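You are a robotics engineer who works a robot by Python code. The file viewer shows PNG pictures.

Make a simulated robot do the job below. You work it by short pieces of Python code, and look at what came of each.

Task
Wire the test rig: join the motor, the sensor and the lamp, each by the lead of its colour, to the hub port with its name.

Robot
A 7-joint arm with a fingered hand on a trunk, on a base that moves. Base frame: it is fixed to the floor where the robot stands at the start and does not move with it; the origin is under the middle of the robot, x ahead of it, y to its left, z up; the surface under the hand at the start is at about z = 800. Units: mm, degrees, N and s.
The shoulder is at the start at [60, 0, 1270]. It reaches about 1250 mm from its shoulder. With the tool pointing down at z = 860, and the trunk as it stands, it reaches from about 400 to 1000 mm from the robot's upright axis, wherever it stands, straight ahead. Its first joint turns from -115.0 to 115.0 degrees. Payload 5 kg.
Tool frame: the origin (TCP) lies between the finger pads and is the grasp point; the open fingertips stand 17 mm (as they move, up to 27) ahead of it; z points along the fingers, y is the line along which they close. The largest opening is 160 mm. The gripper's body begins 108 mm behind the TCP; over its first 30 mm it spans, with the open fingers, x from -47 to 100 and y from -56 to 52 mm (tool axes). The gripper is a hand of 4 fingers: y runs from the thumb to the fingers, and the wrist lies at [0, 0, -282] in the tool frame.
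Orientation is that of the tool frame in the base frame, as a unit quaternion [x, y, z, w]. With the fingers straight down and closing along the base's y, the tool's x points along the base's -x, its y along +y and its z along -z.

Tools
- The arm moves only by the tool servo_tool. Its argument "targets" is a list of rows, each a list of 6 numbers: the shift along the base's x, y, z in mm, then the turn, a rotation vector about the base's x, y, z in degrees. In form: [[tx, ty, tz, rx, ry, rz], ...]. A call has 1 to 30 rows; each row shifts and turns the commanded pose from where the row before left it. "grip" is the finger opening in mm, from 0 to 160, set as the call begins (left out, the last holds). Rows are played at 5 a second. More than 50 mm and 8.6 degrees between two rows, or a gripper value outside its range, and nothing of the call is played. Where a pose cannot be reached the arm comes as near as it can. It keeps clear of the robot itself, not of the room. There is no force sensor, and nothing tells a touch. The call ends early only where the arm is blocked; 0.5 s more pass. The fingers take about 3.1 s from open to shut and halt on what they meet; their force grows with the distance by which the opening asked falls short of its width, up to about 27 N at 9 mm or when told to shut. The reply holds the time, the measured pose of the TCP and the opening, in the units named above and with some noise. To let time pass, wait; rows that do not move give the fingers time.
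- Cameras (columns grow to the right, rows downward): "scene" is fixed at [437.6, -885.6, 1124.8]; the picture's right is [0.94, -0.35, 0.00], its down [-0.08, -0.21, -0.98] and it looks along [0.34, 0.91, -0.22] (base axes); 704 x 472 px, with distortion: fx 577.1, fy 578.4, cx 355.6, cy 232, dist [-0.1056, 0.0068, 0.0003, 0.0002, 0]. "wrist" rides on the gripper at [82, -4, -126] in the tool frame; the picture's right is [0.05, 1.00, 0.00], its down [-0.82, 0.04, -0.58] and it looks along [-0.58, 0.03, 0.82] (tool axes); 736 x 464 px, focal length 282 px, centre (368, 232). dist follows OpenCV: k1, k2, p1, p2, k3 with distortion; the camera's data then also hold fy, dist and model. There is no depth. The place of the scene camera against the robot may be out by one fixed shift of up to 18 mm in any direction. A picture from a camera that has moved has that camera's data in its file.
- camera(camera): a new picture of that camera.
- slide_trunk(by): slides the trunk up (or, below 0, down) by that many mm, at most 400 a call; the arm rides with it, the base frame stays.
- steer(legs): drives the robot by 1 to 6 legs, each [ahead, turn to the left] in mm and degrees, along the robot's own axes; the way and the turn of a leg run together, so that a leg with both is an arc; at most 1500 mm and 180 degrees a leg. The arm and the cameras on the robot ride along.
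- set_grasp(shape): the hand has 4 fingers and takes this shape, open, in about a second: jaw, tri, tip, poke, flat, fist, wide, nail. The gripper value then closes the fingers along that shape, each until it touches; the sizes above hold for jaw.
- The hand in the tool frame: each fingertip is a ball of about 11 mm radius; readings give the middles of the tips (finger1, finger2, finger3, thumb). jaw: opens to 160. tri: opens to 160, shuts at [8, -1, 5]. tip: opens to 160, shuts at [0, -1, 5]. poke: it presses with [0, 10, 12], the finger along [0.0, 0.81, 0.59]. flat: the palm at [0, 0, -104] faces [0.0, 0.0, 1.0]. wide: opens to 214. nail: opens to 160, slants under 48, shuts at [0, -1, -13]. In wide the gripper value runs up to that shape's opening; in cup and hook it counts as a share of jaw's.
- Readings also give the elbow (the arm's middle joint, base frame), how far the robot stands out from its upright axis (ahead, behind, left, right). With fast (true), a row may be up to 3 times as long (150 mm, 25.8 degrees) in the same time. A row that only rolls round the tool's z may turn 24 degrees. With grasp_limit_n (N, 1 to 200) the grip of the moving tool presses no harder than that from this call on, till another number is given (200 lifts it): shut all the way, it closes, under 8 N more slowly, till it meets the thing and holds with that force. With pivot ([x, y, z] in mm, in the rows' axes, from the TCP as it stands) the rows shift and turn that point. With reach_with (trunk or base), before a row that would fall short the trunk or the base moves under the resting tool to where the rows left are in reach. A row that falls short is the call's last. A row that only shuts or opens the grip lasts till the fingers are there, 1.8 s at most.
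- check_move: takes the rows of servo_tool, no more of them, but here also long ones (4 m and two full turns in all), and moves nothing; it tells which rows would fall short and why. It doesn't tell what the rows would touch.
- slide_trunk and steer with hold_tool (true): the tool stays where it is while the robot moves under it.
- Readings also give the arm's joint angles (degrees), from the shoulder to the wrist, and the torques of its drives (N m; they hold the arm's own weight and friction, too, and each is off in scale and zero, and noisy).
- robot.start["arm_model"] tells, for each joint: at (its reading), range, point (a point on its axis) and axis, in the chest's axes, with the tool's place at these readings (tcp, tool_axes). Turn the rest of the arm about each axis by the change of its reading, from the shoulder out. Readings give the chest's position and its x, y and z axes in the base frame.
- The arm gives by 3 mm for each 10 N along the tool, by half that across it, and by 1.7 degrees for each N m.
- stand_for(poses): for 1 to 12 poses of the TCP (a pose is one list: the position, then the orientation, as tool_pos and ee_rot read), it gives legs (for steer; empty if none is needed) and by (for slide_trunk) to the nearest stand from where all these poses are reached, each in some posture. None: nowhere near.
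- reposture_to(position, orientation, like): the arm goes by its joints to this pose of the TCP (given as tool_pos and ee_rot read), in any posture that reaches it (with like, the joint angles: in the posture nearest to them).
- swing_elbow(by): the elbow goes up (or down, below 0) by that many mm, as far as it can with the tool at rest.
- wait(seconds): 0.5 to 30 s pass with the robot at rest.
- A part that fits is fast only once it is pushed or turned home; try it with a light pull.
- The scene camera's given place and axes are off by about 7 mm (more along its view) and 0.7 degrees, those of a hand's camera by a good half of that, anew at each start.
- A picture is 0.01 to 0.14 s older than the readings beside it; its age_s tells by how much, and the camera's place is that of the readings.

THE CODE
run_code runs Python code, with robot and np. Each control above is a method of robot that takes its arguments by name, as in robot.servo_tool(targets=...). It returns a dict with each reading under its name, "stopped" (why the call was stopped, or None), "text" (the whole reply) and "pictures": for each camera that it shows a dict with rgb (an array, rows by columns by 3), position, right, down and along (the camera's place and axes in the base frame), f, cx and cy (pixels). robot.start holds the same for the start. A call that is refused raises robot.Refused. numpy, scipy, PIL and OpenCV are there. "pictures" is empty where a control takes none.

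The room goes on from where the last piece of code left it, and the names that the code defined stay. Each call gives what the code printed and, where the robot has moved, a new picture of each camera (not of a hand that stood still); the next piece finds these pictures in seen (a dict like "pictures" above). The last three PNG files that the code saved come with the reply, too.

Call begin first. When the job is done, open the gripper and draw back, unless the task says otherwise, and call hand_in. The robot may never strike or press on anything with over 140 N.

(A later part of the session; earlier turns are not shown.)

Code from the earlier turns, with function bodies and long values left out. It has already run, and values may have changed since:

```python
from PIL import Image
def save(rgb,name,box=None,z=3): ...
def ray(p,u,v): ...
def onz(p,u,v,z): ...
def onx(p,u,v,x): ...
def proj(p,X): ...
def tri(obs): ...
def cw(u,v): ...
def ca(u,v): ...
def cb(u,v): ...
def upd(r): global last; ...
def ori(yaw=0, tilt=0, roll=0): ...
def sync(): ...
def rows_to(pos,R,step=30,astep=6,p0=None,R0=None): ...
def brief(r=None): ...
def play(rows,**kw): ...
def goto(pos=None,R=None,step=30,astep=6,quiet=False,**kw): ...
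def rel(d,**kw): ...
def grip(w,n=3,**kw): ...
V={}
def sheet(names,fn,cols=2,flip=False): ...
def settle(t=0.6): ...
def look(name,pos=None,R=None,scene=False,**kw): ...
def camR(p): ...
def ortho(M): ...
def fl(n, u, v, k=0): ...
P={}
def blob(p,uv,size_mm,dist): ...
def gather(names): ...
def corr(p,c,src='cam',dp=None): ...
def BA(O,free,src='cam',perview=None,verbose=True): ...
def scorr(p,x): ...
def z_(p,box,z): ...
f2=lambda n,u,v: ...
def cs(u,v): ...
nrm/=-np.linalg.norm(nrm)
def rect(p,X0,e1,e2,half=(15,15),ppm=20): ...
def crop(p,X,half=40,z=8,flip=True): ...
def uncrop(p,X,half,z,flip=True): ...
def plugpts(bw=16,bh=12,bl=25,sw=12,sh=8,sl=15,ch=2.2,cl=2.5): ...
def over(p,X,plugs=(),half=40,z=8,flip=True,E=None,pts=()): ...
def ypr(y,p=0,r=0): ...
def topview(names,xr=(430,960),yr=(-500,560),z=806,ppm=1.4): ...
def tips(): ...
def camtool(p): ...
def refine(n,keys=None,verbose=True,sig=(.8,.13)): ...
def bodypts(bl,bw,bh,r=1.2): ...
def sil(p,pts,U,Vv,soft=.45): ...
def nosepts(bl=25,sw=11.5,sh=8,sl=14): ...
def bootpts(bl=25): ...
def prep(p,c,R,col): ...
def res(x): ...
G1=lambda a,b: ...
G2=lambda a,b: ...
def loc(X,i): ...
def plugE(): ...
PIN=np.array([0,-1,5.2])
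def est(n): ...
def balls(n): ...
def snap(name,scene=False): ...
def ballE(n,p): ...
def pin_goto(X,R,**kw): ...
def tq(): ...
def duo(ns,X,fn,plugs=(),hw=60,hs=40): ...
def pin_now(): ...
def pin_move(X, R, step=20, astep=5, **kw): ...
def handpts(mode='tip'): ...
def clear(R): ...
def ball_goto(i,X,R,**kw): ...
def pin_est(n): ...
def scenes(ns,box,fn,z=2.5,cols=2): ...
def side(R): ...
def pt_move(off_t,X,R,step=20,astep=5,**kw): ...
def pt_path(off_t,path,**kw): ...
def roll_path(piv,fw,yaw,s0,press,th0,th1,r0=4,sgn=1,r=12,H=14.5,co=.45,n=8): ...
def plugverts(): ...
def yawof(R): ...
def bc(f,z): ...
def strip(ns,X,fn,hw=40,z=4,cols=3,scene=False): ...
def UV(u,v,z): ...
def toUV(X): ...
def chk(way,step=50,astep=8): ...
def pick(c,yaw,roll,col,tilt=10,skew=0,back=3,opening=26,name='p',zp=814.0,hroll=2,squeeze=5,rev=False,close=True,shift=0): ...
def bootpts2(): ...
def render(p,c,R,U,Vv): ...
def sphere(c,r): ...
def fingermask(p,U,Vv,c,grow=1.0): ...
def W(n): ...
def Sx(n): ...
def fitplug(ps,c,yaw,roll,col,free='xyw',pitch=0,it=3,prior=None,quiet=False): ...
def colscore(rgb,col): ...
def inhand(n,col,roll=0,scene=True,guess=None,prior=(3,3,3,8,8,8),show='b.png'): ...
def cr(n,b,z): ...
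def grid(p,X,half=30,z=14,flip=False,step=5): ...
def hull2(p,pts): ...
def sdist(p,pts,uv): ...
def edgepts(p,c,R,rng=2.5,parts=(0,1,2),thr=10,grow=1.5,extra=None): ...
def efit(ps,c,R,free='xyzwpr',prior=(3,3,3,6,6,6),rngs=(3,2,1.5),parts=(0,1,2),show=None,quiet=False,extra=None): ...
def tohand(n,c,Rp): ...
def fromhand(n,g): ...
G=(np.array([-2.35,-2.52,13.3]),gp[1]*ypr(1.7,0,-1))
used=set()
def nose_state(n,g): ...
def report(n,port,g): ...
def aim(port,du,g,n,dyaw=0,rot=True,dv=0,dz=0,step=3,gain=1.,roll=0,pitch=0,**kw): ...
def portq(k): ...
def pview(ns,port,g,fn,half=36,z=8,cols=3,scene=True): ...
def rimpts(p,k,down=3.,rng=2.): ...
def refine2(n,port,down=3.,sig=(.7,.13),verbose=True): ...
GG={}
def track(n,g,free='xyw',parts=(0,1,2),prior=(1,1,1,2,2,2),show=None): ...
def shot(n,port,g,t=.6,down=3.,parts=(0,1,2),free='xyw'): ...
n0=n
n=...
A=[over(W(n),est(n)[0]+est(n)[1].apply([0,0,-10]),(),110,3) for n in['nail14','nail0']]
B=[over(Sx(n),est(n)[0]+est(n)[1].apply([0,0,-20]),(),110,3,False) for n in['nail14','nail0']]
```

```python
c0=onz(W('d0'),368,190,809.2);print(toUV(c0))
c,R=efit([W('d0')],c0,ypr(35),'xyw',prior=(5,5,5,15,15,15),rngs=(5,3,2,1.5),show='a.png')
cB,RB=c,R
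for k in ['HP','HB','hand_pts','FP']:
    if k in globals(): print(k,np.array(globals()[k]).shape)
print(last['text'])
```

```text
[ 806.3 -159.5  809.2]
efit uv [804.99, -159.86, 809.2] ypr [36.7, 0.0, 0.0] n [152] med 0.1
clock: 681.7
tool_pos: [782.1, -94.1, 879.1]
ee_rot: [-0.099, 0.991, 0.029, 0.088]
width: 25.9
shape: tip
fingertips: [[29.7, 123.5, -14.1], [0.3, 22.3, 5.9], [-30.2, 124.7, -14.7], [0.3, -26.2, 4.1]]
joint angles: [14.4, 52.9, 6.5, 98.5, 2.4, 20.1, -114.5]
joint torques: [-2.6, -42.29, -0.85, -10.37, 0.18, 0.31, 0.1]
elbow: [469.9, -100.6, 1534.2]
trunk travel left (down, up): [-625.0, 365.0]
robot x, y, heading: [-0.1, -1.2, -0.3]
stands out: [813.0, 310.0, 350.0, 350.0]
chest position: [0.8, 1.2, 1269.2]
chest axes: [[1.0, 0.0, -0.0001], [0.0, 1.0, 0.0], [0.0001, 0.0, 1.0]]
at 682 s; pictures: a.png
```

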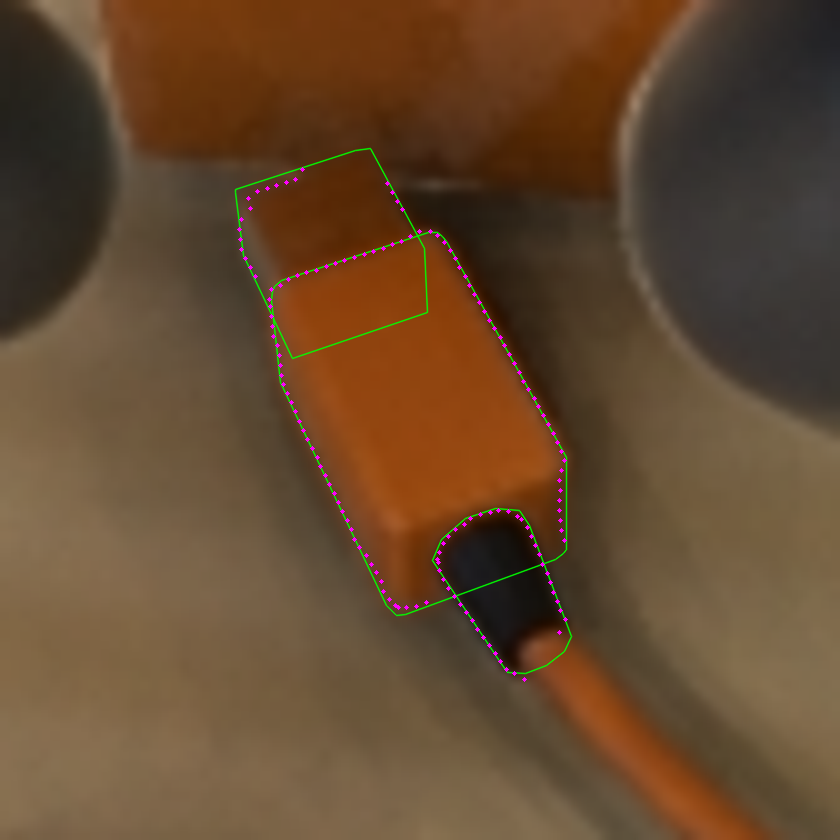

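```python
HS=[('th',[0,-19.5,3.7],12.5),('thD',[0,-36,-20],16),('thM',[0,-47,-38],15),('thP',[0,-58,-58],19),('f',[0,17.3,5],10),('fD',[0,37,-13],14),('fM',[0,50,-33],12),('fP',[0,58,-52],15)]
def idle(sq):
    out=[]
    for s,nm in((-1,'F'),(1,'R')):
        if sq: out+=[('i'+nm,[30*s,96,3],10),('i'+nm+'d',[30*s,93,-23],13.5),('i'+nm+'p',[30*s,83,-62],15)]
        else: out+=[('i'+nm,[30*s,124,-14],10),('i'+nm+'d',[30*s,114,-38],13.5),('i'+nm+'p',[30*s,94,-73],15)]
    return out
BOX={'Lbox':(832.2,900,-533,-477,803,868),'Sbox':(832.2,900,-448,-392,803,868),'hub':(832.2,900,-355,-217,803,868),'Mbox':(832.2,900,-184,-128,803,868),
 'can':(850,882,-171,-141,868,925),'head':(850,880,-442,-398,868,918),'bulb':(848,884,-523,-487,868,920),'wall':(951,999,-999,999,0,2000),'lwall':(0,999,426,999,0,2000),'gbox':(438,580,0,260,803,880)}
CYL={'ygear':(716,-292,25,823),'rgear':(745,-141,18,823),'sp1':(795,-68,15,816),'ogear':(485,-358,21,823),'ggear':(806,86,30,823),'sp2':(702,124,15,816),'bgear':(650,209,32,830),'pgear':(903,40,16,823)}
for i in range(8): CYL['board%d'%i]=(618-39*i/7,-323+289*i/7+(15 if i==0 else 0),28,823)
def gaps(X,R,sq=True,w=14,n=4,table=False):
    out=[]
    for nm,c,r in HS+idle(sq):
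        c=np.array(c,float)
        if nm[0] in'tf': c[1]+=np.sign(c[1])*(w-14)/2*(1 if c[2]>-25 else .6)
        q=toUV(X+R.apply(c-PIN))
        for k,b in BOX.items():
            d=np.array([max(b[0]-q[0],q[0]-b[1]),max(b[2]-q[1],q[1]-b[3]),max(b[4]-q[2],q[2]-b[5])])
            out.append(((np.linalg.norm(np.maximum(d,0)) if d.max()>0 else d.max())-r,nm,k))
        for k,b in CYL.items():
            d=np.array([np.hypot(q[0]-b[0],q[1]-b[1])-b[2],q[2]-b[3]])
            out.append(((np.linalg.norm(np.maximum(d,0)) if d.max()>0 else d.max())-r,nm,k))
        if table: out.append((q[2]-803-r,nm,'table'))
    out.sort();return [(round(float(d),1),a,b) for d,a,b in out[:n]]
for y in(15,20,25,30,36):
    X=cB-side(RB)[0]*5;X[2]=814
    print(y,gaps(X,ori(y,10,1),False,24),gaps(X,ori(y,10,1),True))
```

```text
15 [(13.8, 'thP', 'hub'), (15.3, 'th', 'Mbox'), (15.8, 'thM', 'hub'), (16.2, 'thD', 'hub')] [(-1.8, 'iF', 'sp1'), (14.3, 'thP', 'hub'), (15.3, 'iR', 'sp1'), (16.1, 'th', 'Mbox')]
20 [(8.5, 'thP', 'hub'), (11.5, 'thM', 'hub'), (13.2, 'thD', 'hub'), (13.3, 'th', 'Mbox')] [(-2.9, 'iF', 'sp1'), (9.3, 'thP', 'hub'), (12.9, 'thM', 'hub'), (14.1, 'thD', 'Mbox')]
25 [(3.4, 'thP', 'hub'), (7.4, 'thM', 'hub'), (10.6, 'thD', 'hub'), (11.3, 'th', 'Mbox')] [(-2.9, 'iF', 'sp1'), (4.4, 'thP', 'hub'), (9.1, 'thM', 'hub'), (11.1, 'thD', 'Mbox')]
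30 [(-1.5, 'thP', 'hub'), (3.6, 'thM', 'hub'), (8.5, 'thD', 'hub'), (8.7, 'fD', 'rgear')] [(-2.9, 'iF', 'sp1'), (-0.4, 'thP', 'hub'), (5.8, 'thM', 'hub'), (8.1, 'thD', 'Mbox')]
36 [(-6.9, 'thP', 'hub'), (-0.2, 'thM', 'hub'), (4.7, 'fD', 'rgear'), (5.3, 'thD', 'Mbox')] [(-5.6, 'thP', 'hub'), (-1.9, 'iF', 'sp1'), (2.6, 'thM', 'hub'), (4.5, 'thD', 'Mbox')]
at 682 s; pictures: none, as the robot has not moved
```

```python
def pin_to(X,R,n,step=4,**kw):
    # move so that the measured pinch (picture n, taken at the present command) comes to X
    off=pin_now()-pin_est(n);pin_move(np.array(X)+off,R,step=step,**kw)
def see(n,t=.6,scene=True):
    settle(t);snap(n,scene);refine(n,keys=[k for k in P if k not in used],verbose=False);print(n,'pinch',np.round(toUV(pin_est(n)),1).tolist(),'w',last['width'],'tq',tq()[:4])
X=cB-side(RB)[0]*4;Rg=ori(23,10,5)
X[2]=816.5;print(gaps(X,Rg,True,table=True),gaps(X,Rg,False,28,table=True))
X[2]=840;pin_move(X,Rg,step=8,grip=28);see('e0')
X[2]=822;pin_to(X,Rg,'e0');see('e1')
X[2]=816;pin_to(X,Rg,'e1',step=3);see('e2')
duo(['e1','e2'],None,'a.png')
```

```text
[(0.9, 'th', 'table'), (3.8, 'thP', 'hub'), (5.3, 'f', 'table'), (6.3, 'iF', 'sp1')] [(0.2, 'th', 'table'), (2.5, 'thP', 'hub'), (5.9, 'f', 'table'), (6.5, 'thM', 'hub')]
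t 683.4 pos [807.4 -88.4 843.7] err [-4.7 -1.3 -1.5] rot err [-0.4 -0.4 -0. ] w 27.0 q [  18.7   59.2   12.2   90.6   -1.8   25.2 -124. ] 
e0 pinch [797.3, -162.8, 840.6] w 27.0 tq [ -2.1 -47.    1.3 -11.9]
t 685.4 pos [812.1 -87.2 826.2] err [-4.2 -1.4 -0.4] rot err [-0.3 -0.3 -0.1] w 27.0 q [  18.5   61.3   12.1   89.1   -2.1   24.6 -123.8] 
e1 pinch [801.7, -162.4, 822.1] w 27.0 tq [ -2.2 -45.9   1.4 -10. ]
t 686.7 pos [811.9 -88.1 821.5] err [-4.2 -2.7  0.9] rot err [-0.3 -0.3 -0. ] w 27.2 q [  18.4   61.7   12.    89.    -2.2   24.2 -123.7] 
e2 pinch [801.5, -162.7, 817.9] w 27.5 tq [ -3.7 -42.3  -0.7  -7.4]
at 687 s; pictures: scene, wrist, a.png
```

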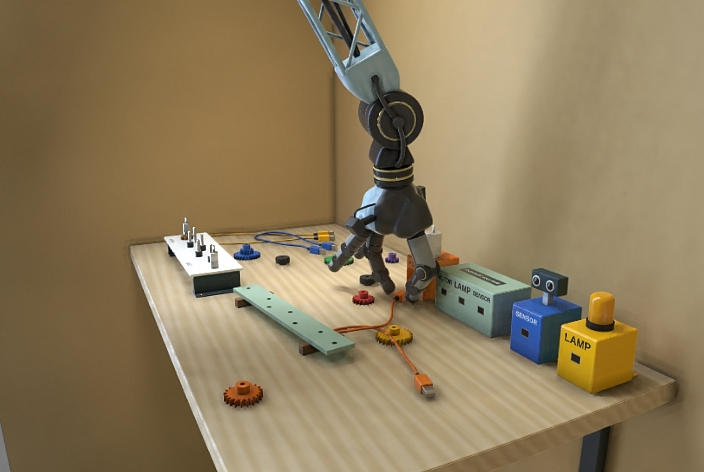

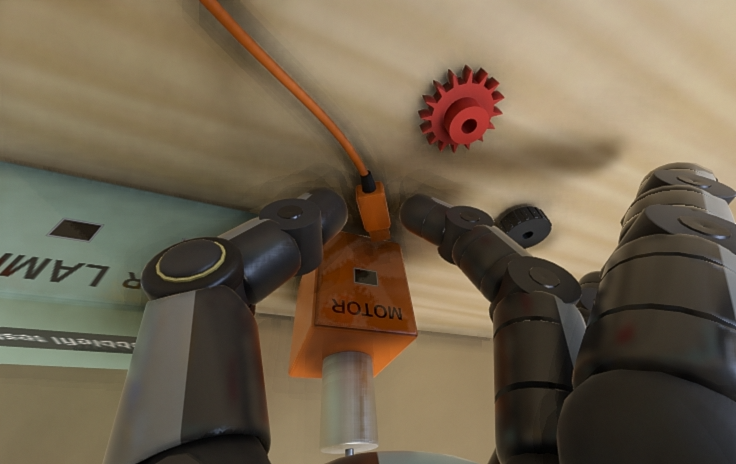

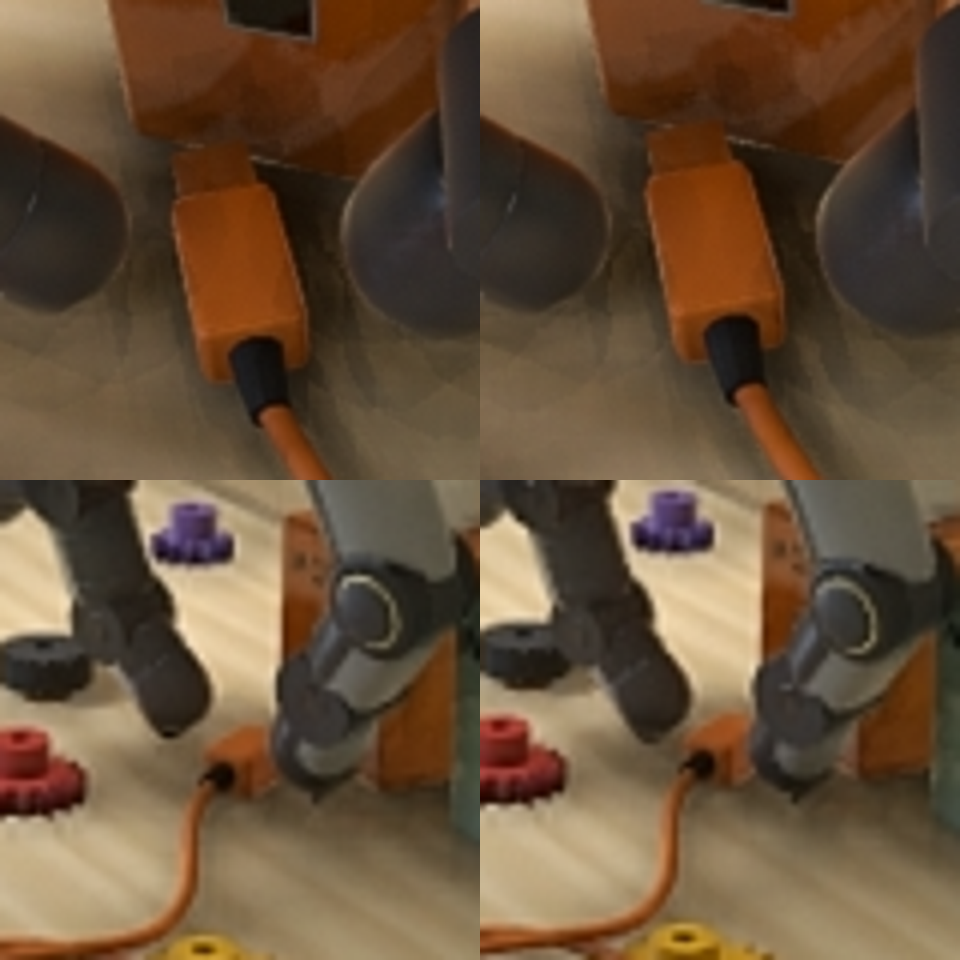

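```python
Rg=ori(23,10,3.5);X=pin_est('e2').copy();X[2]=817.3
pin_move(pin_now()+[0,0,1.2],Rg)
grip(9,5,grasp_limit_n=5);see('e3')
X=pin_est('e3')-side(RB)[0]*12+[0,0,2]
pin_to(X,Rg,'e3',step=3);see('e4')
pin_to(UV(781,-196,819),ori(-2,10,3.5),'e4',step=4);see('e5')
duo(['e3','e4','e5'],None,'a.png')
```

```text
t 688.1 pos [812.6 -87.2 821.1] err [-3.4 -1.9 -0.7] rot err [-0.4 -0.4 -0.1] w 27.7 q [  17.    61.1   10.6   89.8   -2.6   22.8 -122.7] 
t 689.9 pos [811.8 -86.5 820.8] err [-4.2 -1.2 -1. ] rot err [-0.4 -0.3 -0. ] w 13.0 q [  17.    61.2   10.7   89.8   -2.6   22.8 -122.7] 
e3 pinch [801.5, -161.7, 817.0] w 13.0 tq [ -2.1 -46.1   0.5  -9.4]
t 692.0 pos [802.6 -93.8 821.6] err [-3.8 -1.4 -2.2] rot err [-0.2 -0.4 -0. ] w 10.8 q [  18.    60.5   11.    91.3   -2.9   22.2 -123.2] 
e4 pinch [791.9, -168.2, 819.0] w 10.8 tq [ -1.9 -45.    0.2  -9.6]
t 694.7 pos [ 792.8 -122.   823.3] err [-5.6 -1.4 -0.4] rot err [-0.1 -0.4 -0.1] w 9.7 q [  14.    58.7    3.7   94.5    6.7   17.4 -106.4] 
e5 pinch [779.9, -195.7, 819.5] w 11.0 tq [ -2.8 -44.4  -1.5  -9.3]
at 695 s; pictures: scene, wrist, a.png
```

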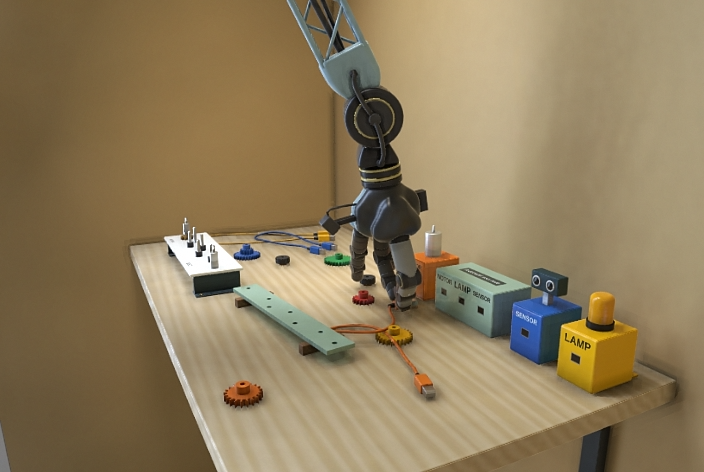

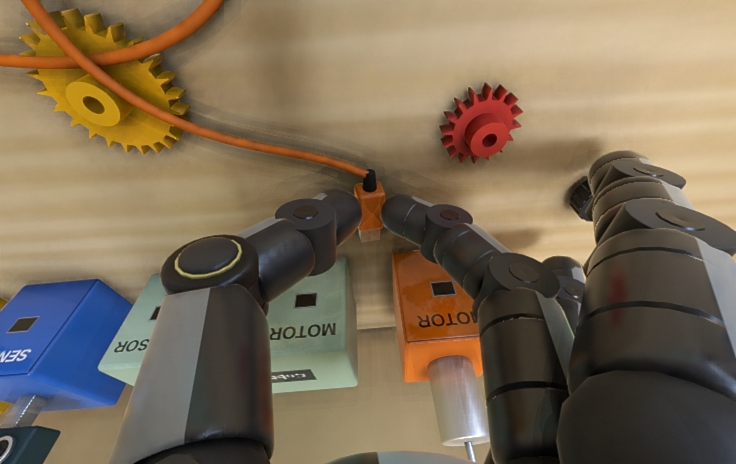

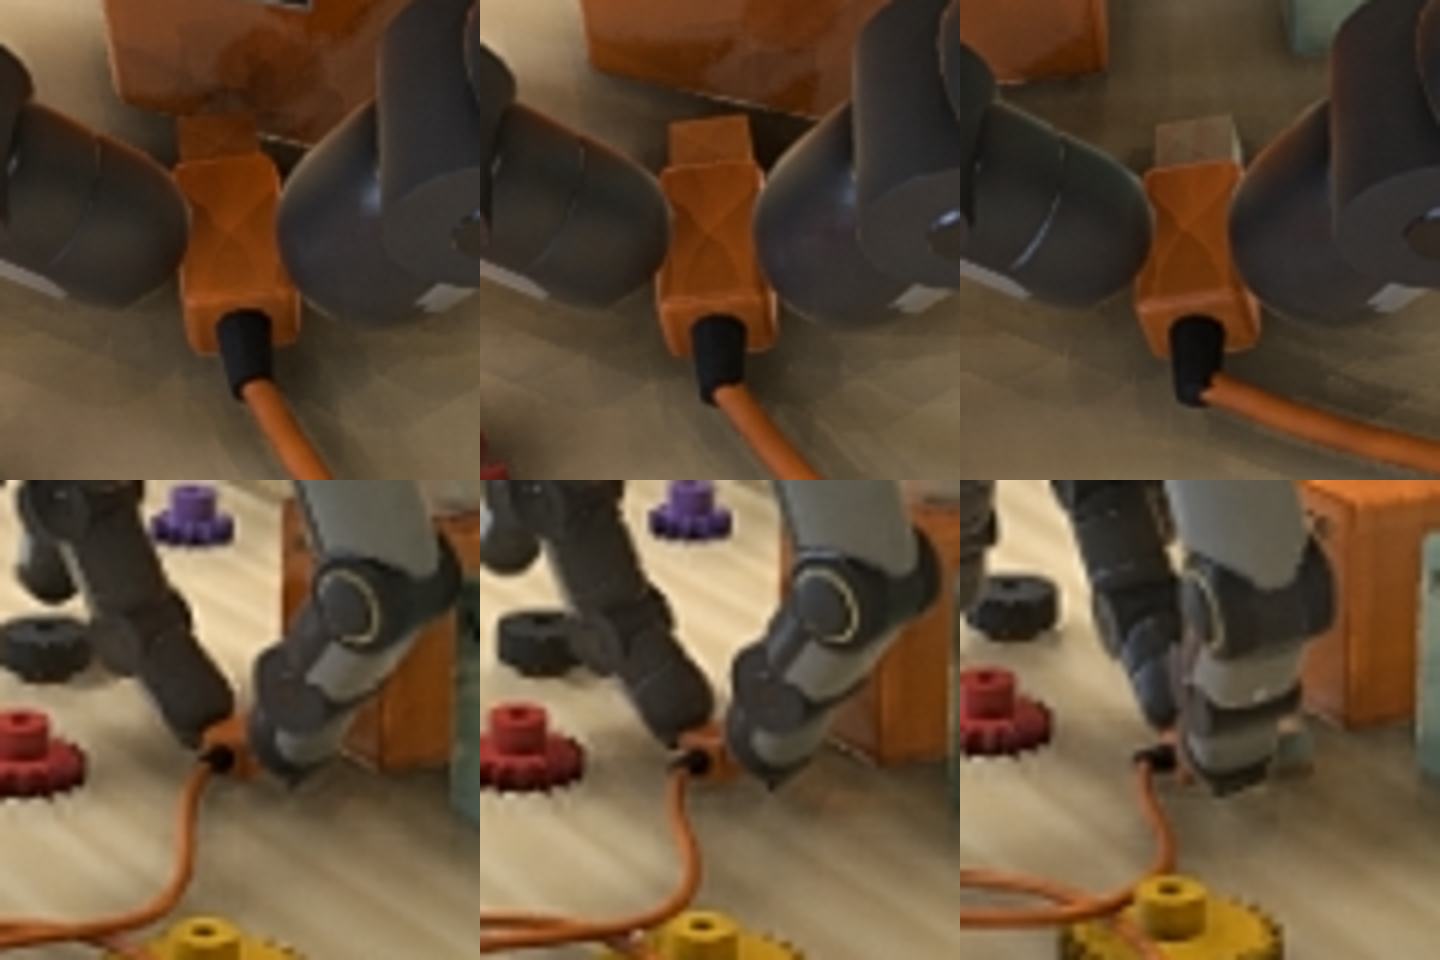

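```python
pin_move(pin_now()+[0,0,-1.5],None);grip(24,5,grasp_limit_n=200);pin_move(pin_now()+[0,0,8],None);see('e6')
c=pin_est('e6')+nrm*4;c[2]=809.2
cB,RB=efit([W('e6')],c,ypr(3),'xyw',prior=(5,5,5,15,15,15),rngs=(5,3,2,1.5),show='b.png')
Rg=ori(yawof(RB),2,-.5);X=cB-side(RB)[0]*5;X[2]=822
print(gaps(X-[0,0,7],Rg,True))
pin_to(X,Rg,'e6');see('e7')
n='e7'
for i,z in enumerate([817.5,816,814.5,813]):
    X[2]=z
    if i==0: pin_to(X,Rg,n,step=3)
    else: rel([0,0,-1.5],quiet=True)
    n='e8%d'%i;see(n);print(last['fingertips'])
duo(['e7','e81','e83'],None,'a.png')
```

```text
t 696.1 pos [ 793.  -120.9  824.1] err [-5.4 -0.3  1.9] rot err [-0.1 -0.3  0.1] w 10.1 q [  13.9   58.8    3.7   94.4    6.7   17.4 -106.3] 
t 698.0 pos [ 793.3 -122.3  821.3] err [-5.1 -1.7 -0.9] rot err [-0.1 -0.3  0.1] w 26.0 q [  14.    58.9    3.7   94.4    6.7   17.3 -106.3] 
t 698.6 pos [ 795.5 -122.   830.9] err [-2.9 -1.4  0.7] rot err [-0.1 -0.3  0.1] w 26.0 q [  14.    58.2    3.7   94.5    6.5   17.9 -106.2] 
e6 pinch [781.3, -195.5, 825.8] w 26.0 tq [ -0.9 -45.2  -1.4  -8.9]
efit uv [784.72, -195.86, 809.2] ypr [0.0, 0.0, 0.0] n [221] med 0.2
[(11.0, 'fD', 'rgear'), (11.6, 'iFp', 'Mbox'), (14.6, 'iFd', 'Mbox'), (15.9, 'iF', 'sp1')]
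t 700.1 pos [ 793.  -121.8  826.3] err [-4.5 -1.5 -0.1] rot err [-0.1 -0.3  0.4] w 26.0 q [   7.3   60.5   -3.    88.2    4.9   29.1 -103.4] 
e7 pinch [780.1, -195.4, 821.2] w 26.0 tq [ -1.7 -46.6  -3.4 -10.9]
t 701.4 pos [ 792.2 -119.9  821.6] err [-4.9  0.4 -1.1] rot err [-0.1 -0.3  0.4] w 26.0 q [   7.2   60.8   -3.    88.2    4.9   28.7 -103.3] 
e80 pinch [779.2, -194.9, 817.3] w 26.0 tq [ -2.5 -48.   -3.9 -10.1]
[[30.4, 123.5, -15.1], [0.2, 23.5, 6.5], [-30.0, 123.6, -14.6], [-0.2, -24.7, 3.7]]
e81 pinch [779.4, -195.0, 816.1] w 26.0 tq [ -2.1 -47.3  -4.6  -9. ]
[[30.4, 123.5, -15.1], [0.2, 23.5, 6.5], [-30.0, 123.6, -14.6], [-0.2, -24.7, 3.7]]
e82 pinch [780.8, -194.8, 813.8] w 22.9 tq [ -2.1 -47.8  -3.1 -10.6]
[[30.1, 124.3, -15.3], [0.5, 20.4, 5.8], [-30.1, 123.7, -13.6], [0.6, -23.7, 4.4]]
e83 pinch [780.5, -194.6, 814.1] w 22.5 tq [ -2.5 -41.7  -4.   -7.3]
[[30.1, 124.3, -15.3], [0.2, 22.4, 6.0], [-29.8, 123.9, -15.3], [0.2, -23.3, 4.0]]
at 707 s; pictures: scene, wrist, b.png, a.png
```

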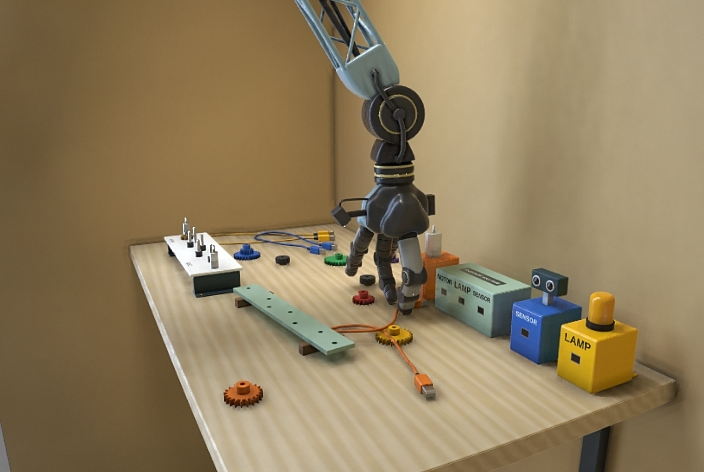

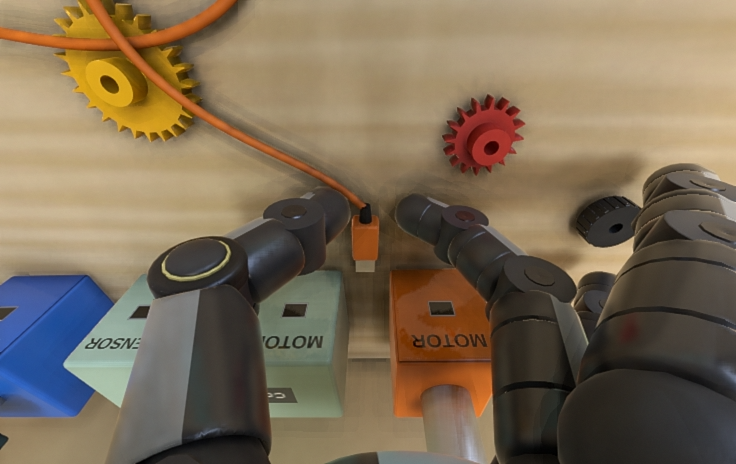

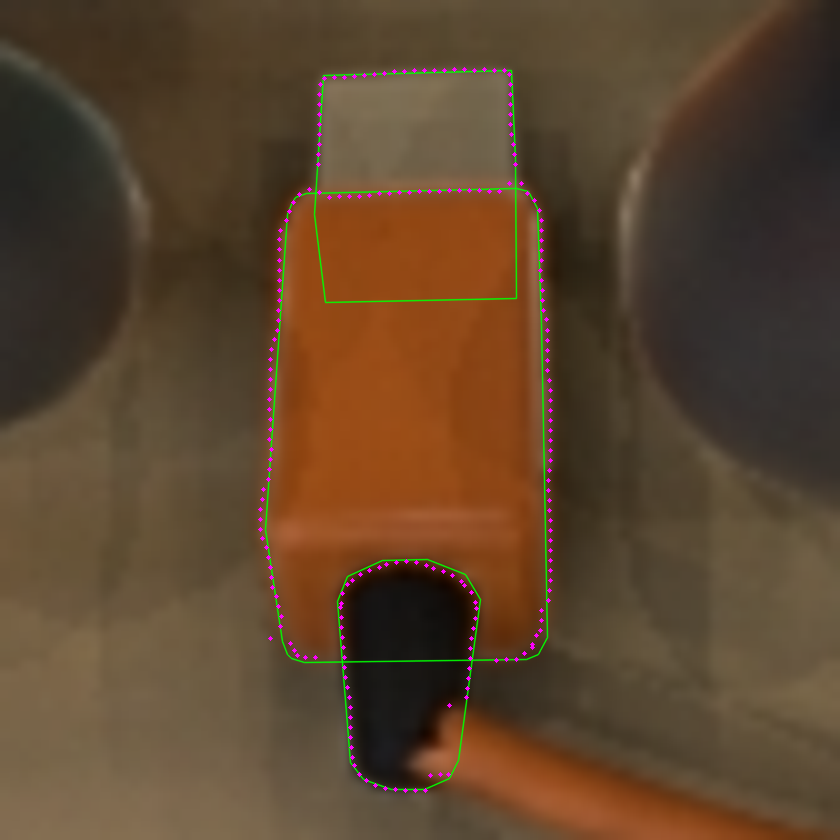

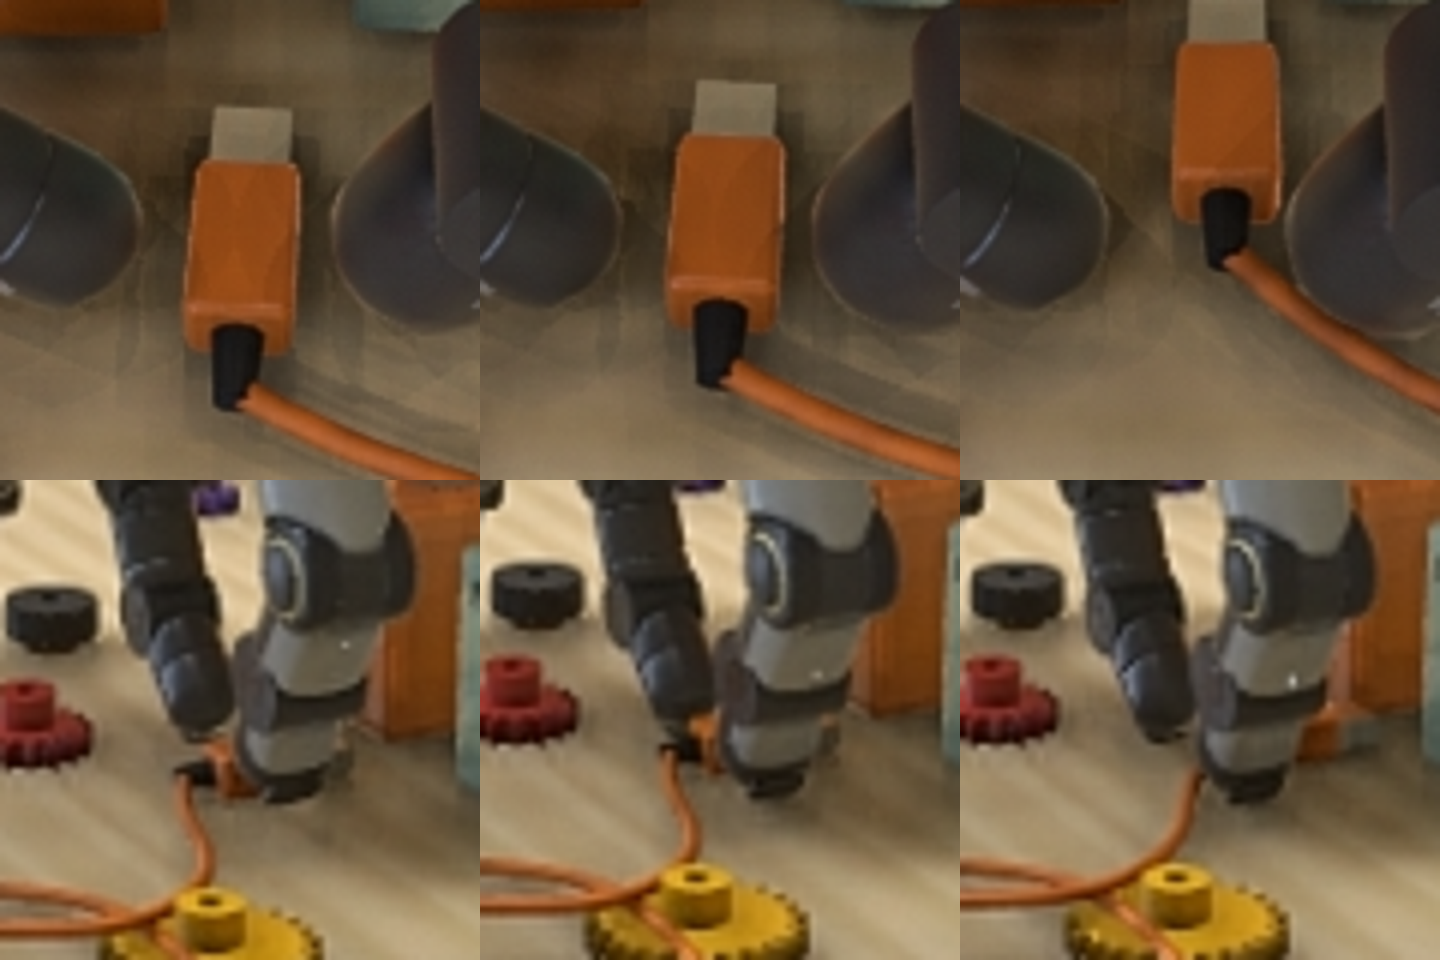

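```python
strip(['e80','e81','e82','e83'],UV(770,-215,809),'a.png',hw=130,z=3,cols=2)
scenes(['e80','e81','e82','e83'],(310,240,460,410),'b.png',z=3.3,cols=4)
see('e9')
```

```text
e9 pinch [780.6, -194.5, 813.8] w 23.9 tq [ -1.6 -43.3  -2.9  -7.8]
at 707 s; pictures: scene, wrist, a.png, b.png
```

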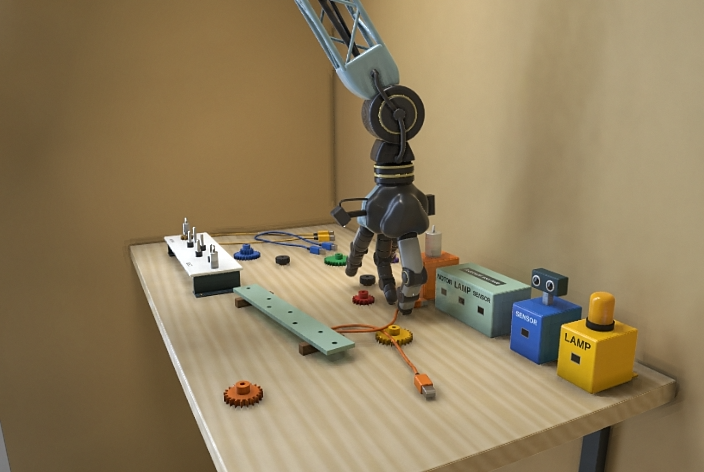

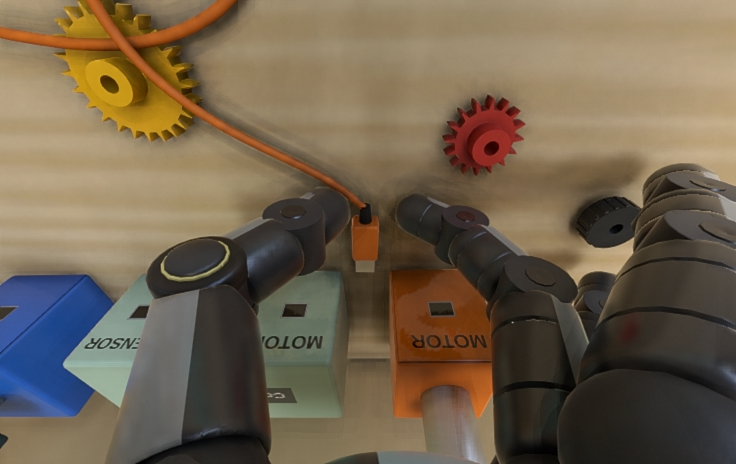

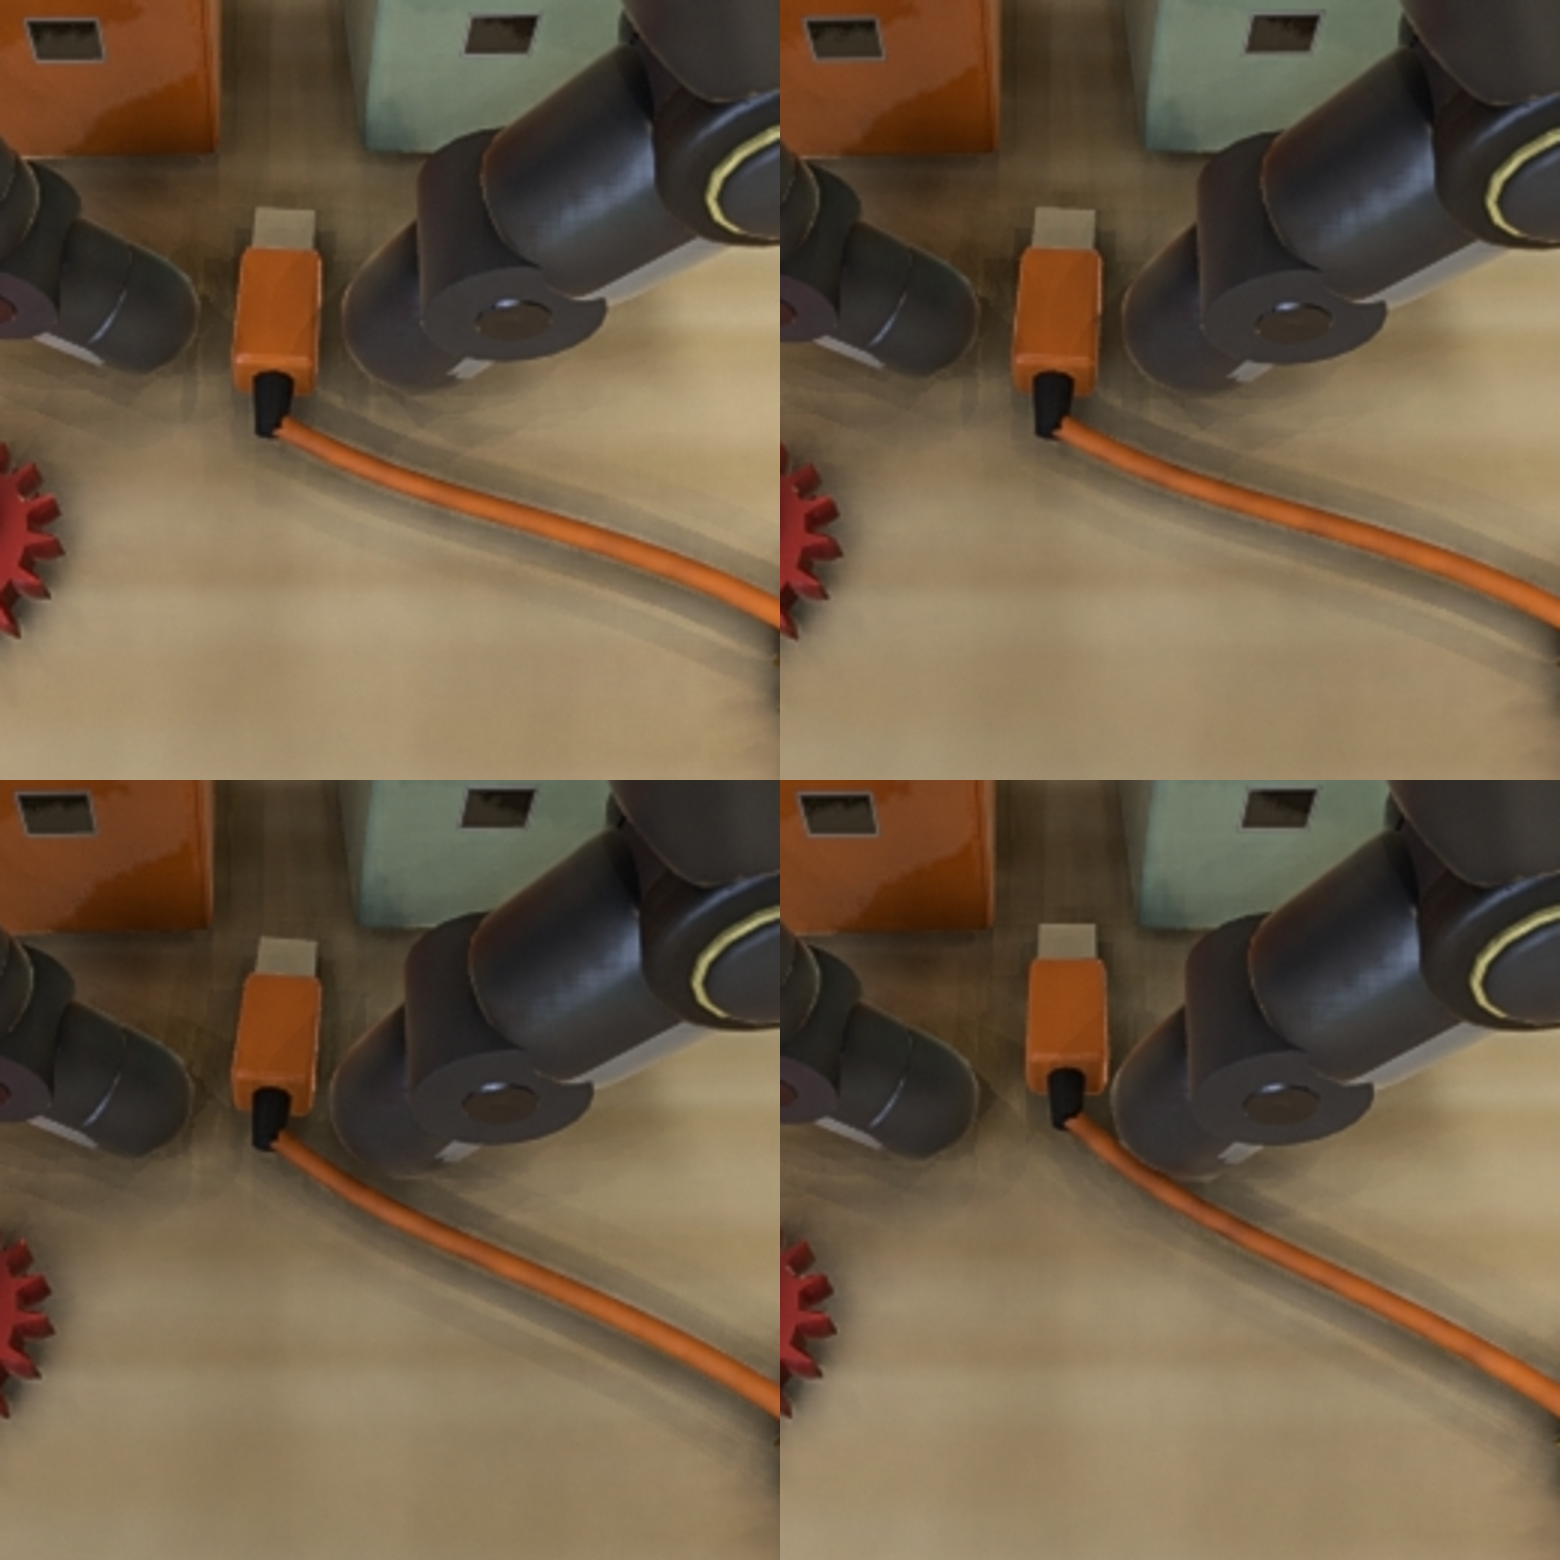

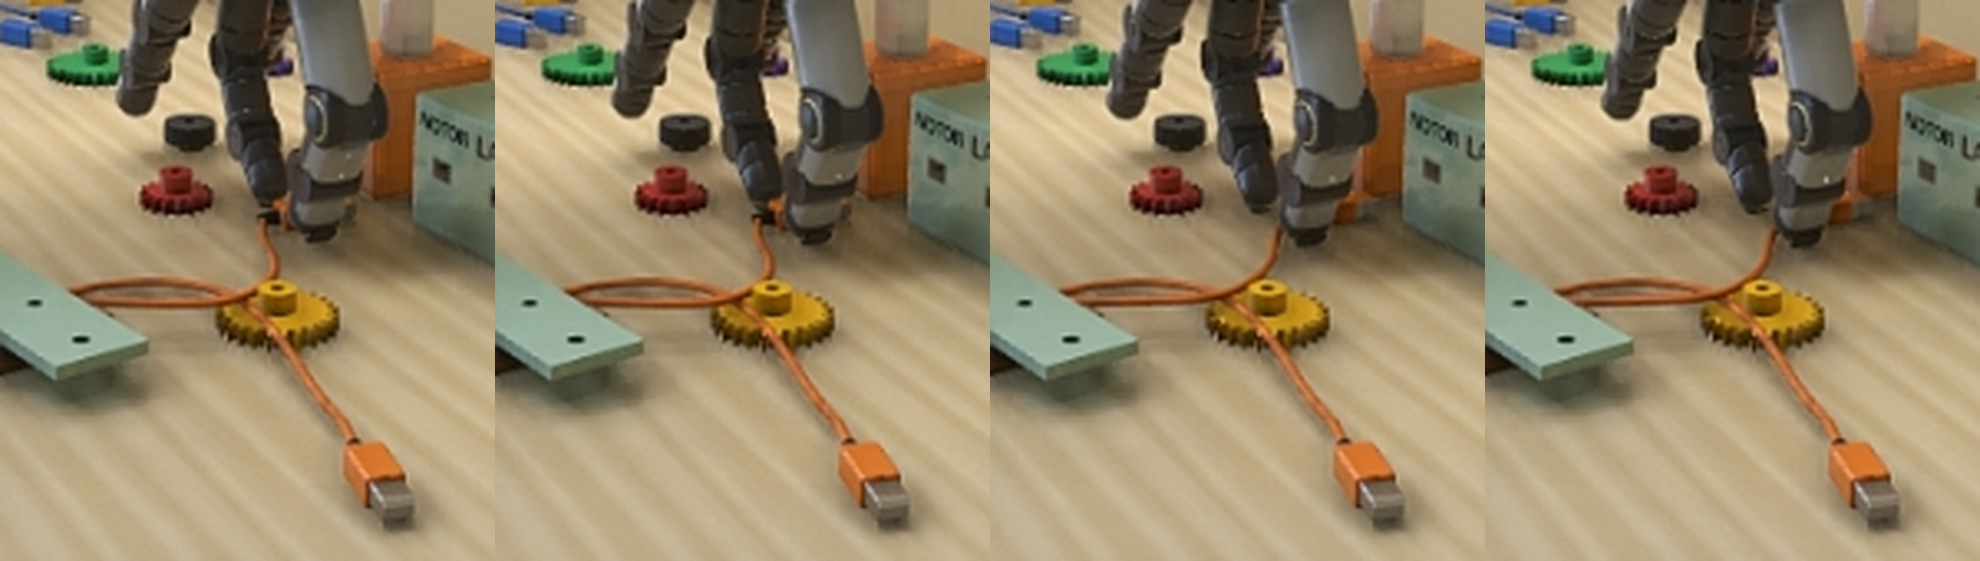

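```python
c=pin_est('e9')+nrm*22;c[2]=809.2
cB,RB=efit([W('e9')],c,ypr(2),'xyw',prior=(5,5,5,15,15,15),rngs=(5,3,2,1.5))
rel([0,0,6],quiet=True)
Rg=ori(yawof(RB)+3,3,-.5);X=cB-side(RB)[0]*5+side(RB)[1]*.8;X[2]=814
print(gaps(X,Rg,True))
see('f0');pin_to(X+[0,0,5],Rg,'f0');see('f1')
cB,RB=efit([W('f1')],cB,RB,'xyw',prior=(5,5,5,15,15,15),rngs=(5,3,2,1.5))
X=cB-side(RB)[0]*5+side(RB)[1]*.8;X[2]=813.3
pin_to(X,Rg,'f1',step=3);see('f2')
grip(7,5);see('f3',1.);print(last['fingertips'])
c,R=efit([W('f3')],cB,RB,'xyw',show='b.png');print('pinch in plug',R.inv().apply(pin_est('f3')-c));G=tohand('f3',c,R)
duo(['f2','f3'],None,'a.png')
```

```text
efit uv [802.0, -196.49, 809.2] ypr [-3.2, 0.0, 0.0] n [105] med 0.39
[(5.3, 'iFp', 'Mbox'), (8.1, 'iR', 'sp1'), (10.6, 'iFd', 'Mbox'), (16.8, 'iF', 'Mbox')]
f0 pinch [781.1, -194.4, 817.5] w 24.0 tq [ -1.6 -46.5  -4.9  -9. ]
t 709.7 pos [ 809.  -119.7  823. ] err [-4.1 -0.2 -2.7] rot err [-0.4 -0.1  0.1] w 24.0 q [   6.8   61.3   -3.2   86.2    4.7   29.3 -102.3] 
f1 pinch [794.6, -196.6, 820.6] w 24.0 tq [ -2.4 -47.3  -3.  -10.5]
efit uv [801.55, -197.17, 809.2] ypr [-3.0, 0.0, 0.0] n [121] med 0.41
t 711.2 pos [ 810.5 -118.9  818.3] err [-4.7 -0.6 -0.1] rot err [-0.4 -0.1  0.1] w 24.4 q [   6.7   62.    -3.2   85.6    4.7   29.2 -102.1] 
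f2 pinch [797.7, -194.9, 814.7] w 24.3 tq [ -1.6 -45.4  -4.2 -11.2]
t 713.4 pos [ 810.3 -118.4  818.1] err [-4.9 -0.1 -0.3] rot err [ 0.  -0.1  0.4] w 13.2 q [   7.2   62.1   -2.6   85.5    4.7   29.5 -102.6] 
f3 pinch [797.4, -193.5, 815.7] w 13.2 tq [ -0.1 -45.2  -4.1 -11.2]
[[30.3, 108.9, -2.2], [0.0, 13.9, 4.4], [-29.1, 100.1, 3.3], [0.0, -17.2, 2.8]]
efit uv [803.19, -197.48, 809.2] ypr [-1.5, 0.0, 0.0] n [76] med 0.19
pinch in plug [-6.2  3.3  6.5]
at 715 s; pictures: scene, wrist, b.png, a.png
```

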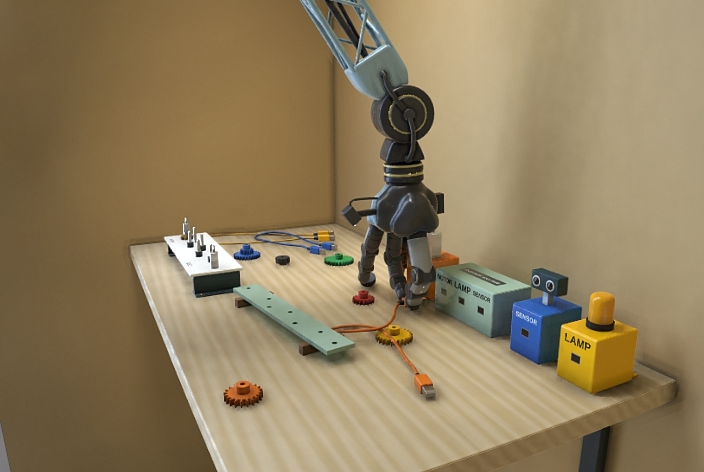

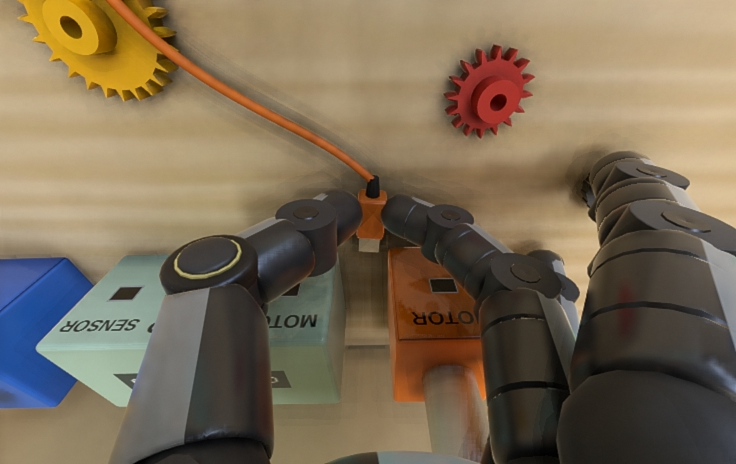

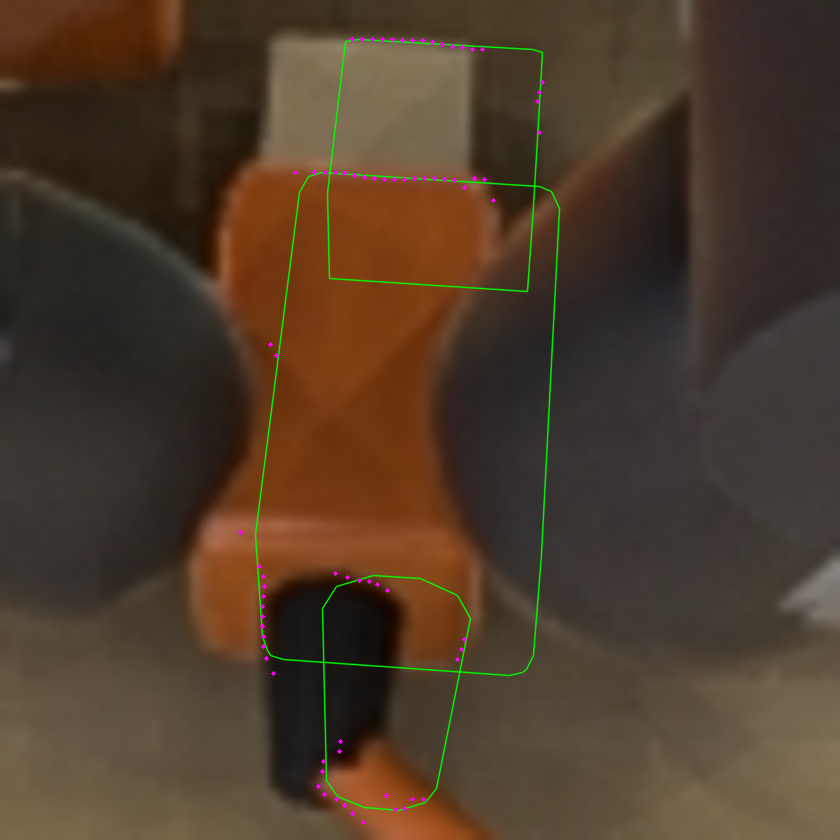

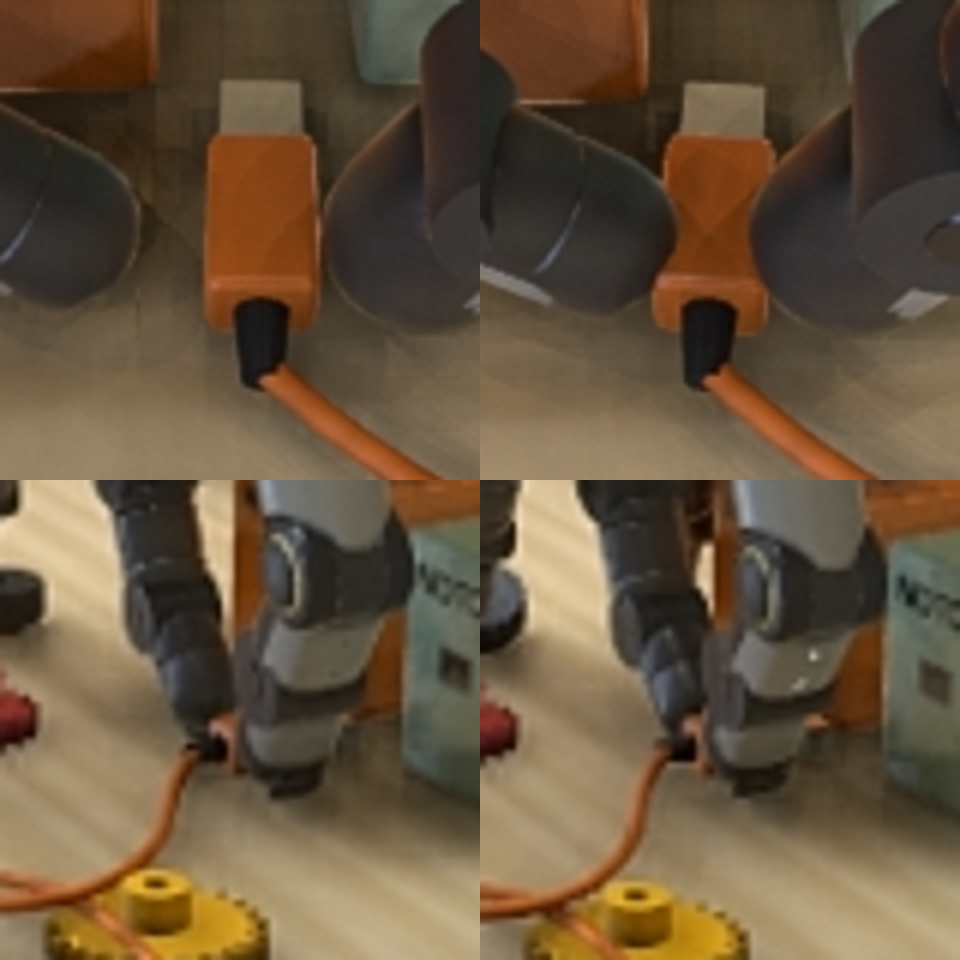

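```python
scenes(['e9','f2','f3'],(335,245,405,315),'a.png',z=8,cols=3)
print([np.round(toUV(b),1).tolist() for b in balls('f3')])
strip(['f1','f2','f3'],UV(795,-68,812),'b.png',hw=60,z=4)
```

```text
[[776.7, -81.3, 821.6], [798.7, -178.7, 816.5], [835.3, -95.4, 819.2], [795.9, -209.6, 818.1]]
at 715 s; pictures: a.png, b.png
```

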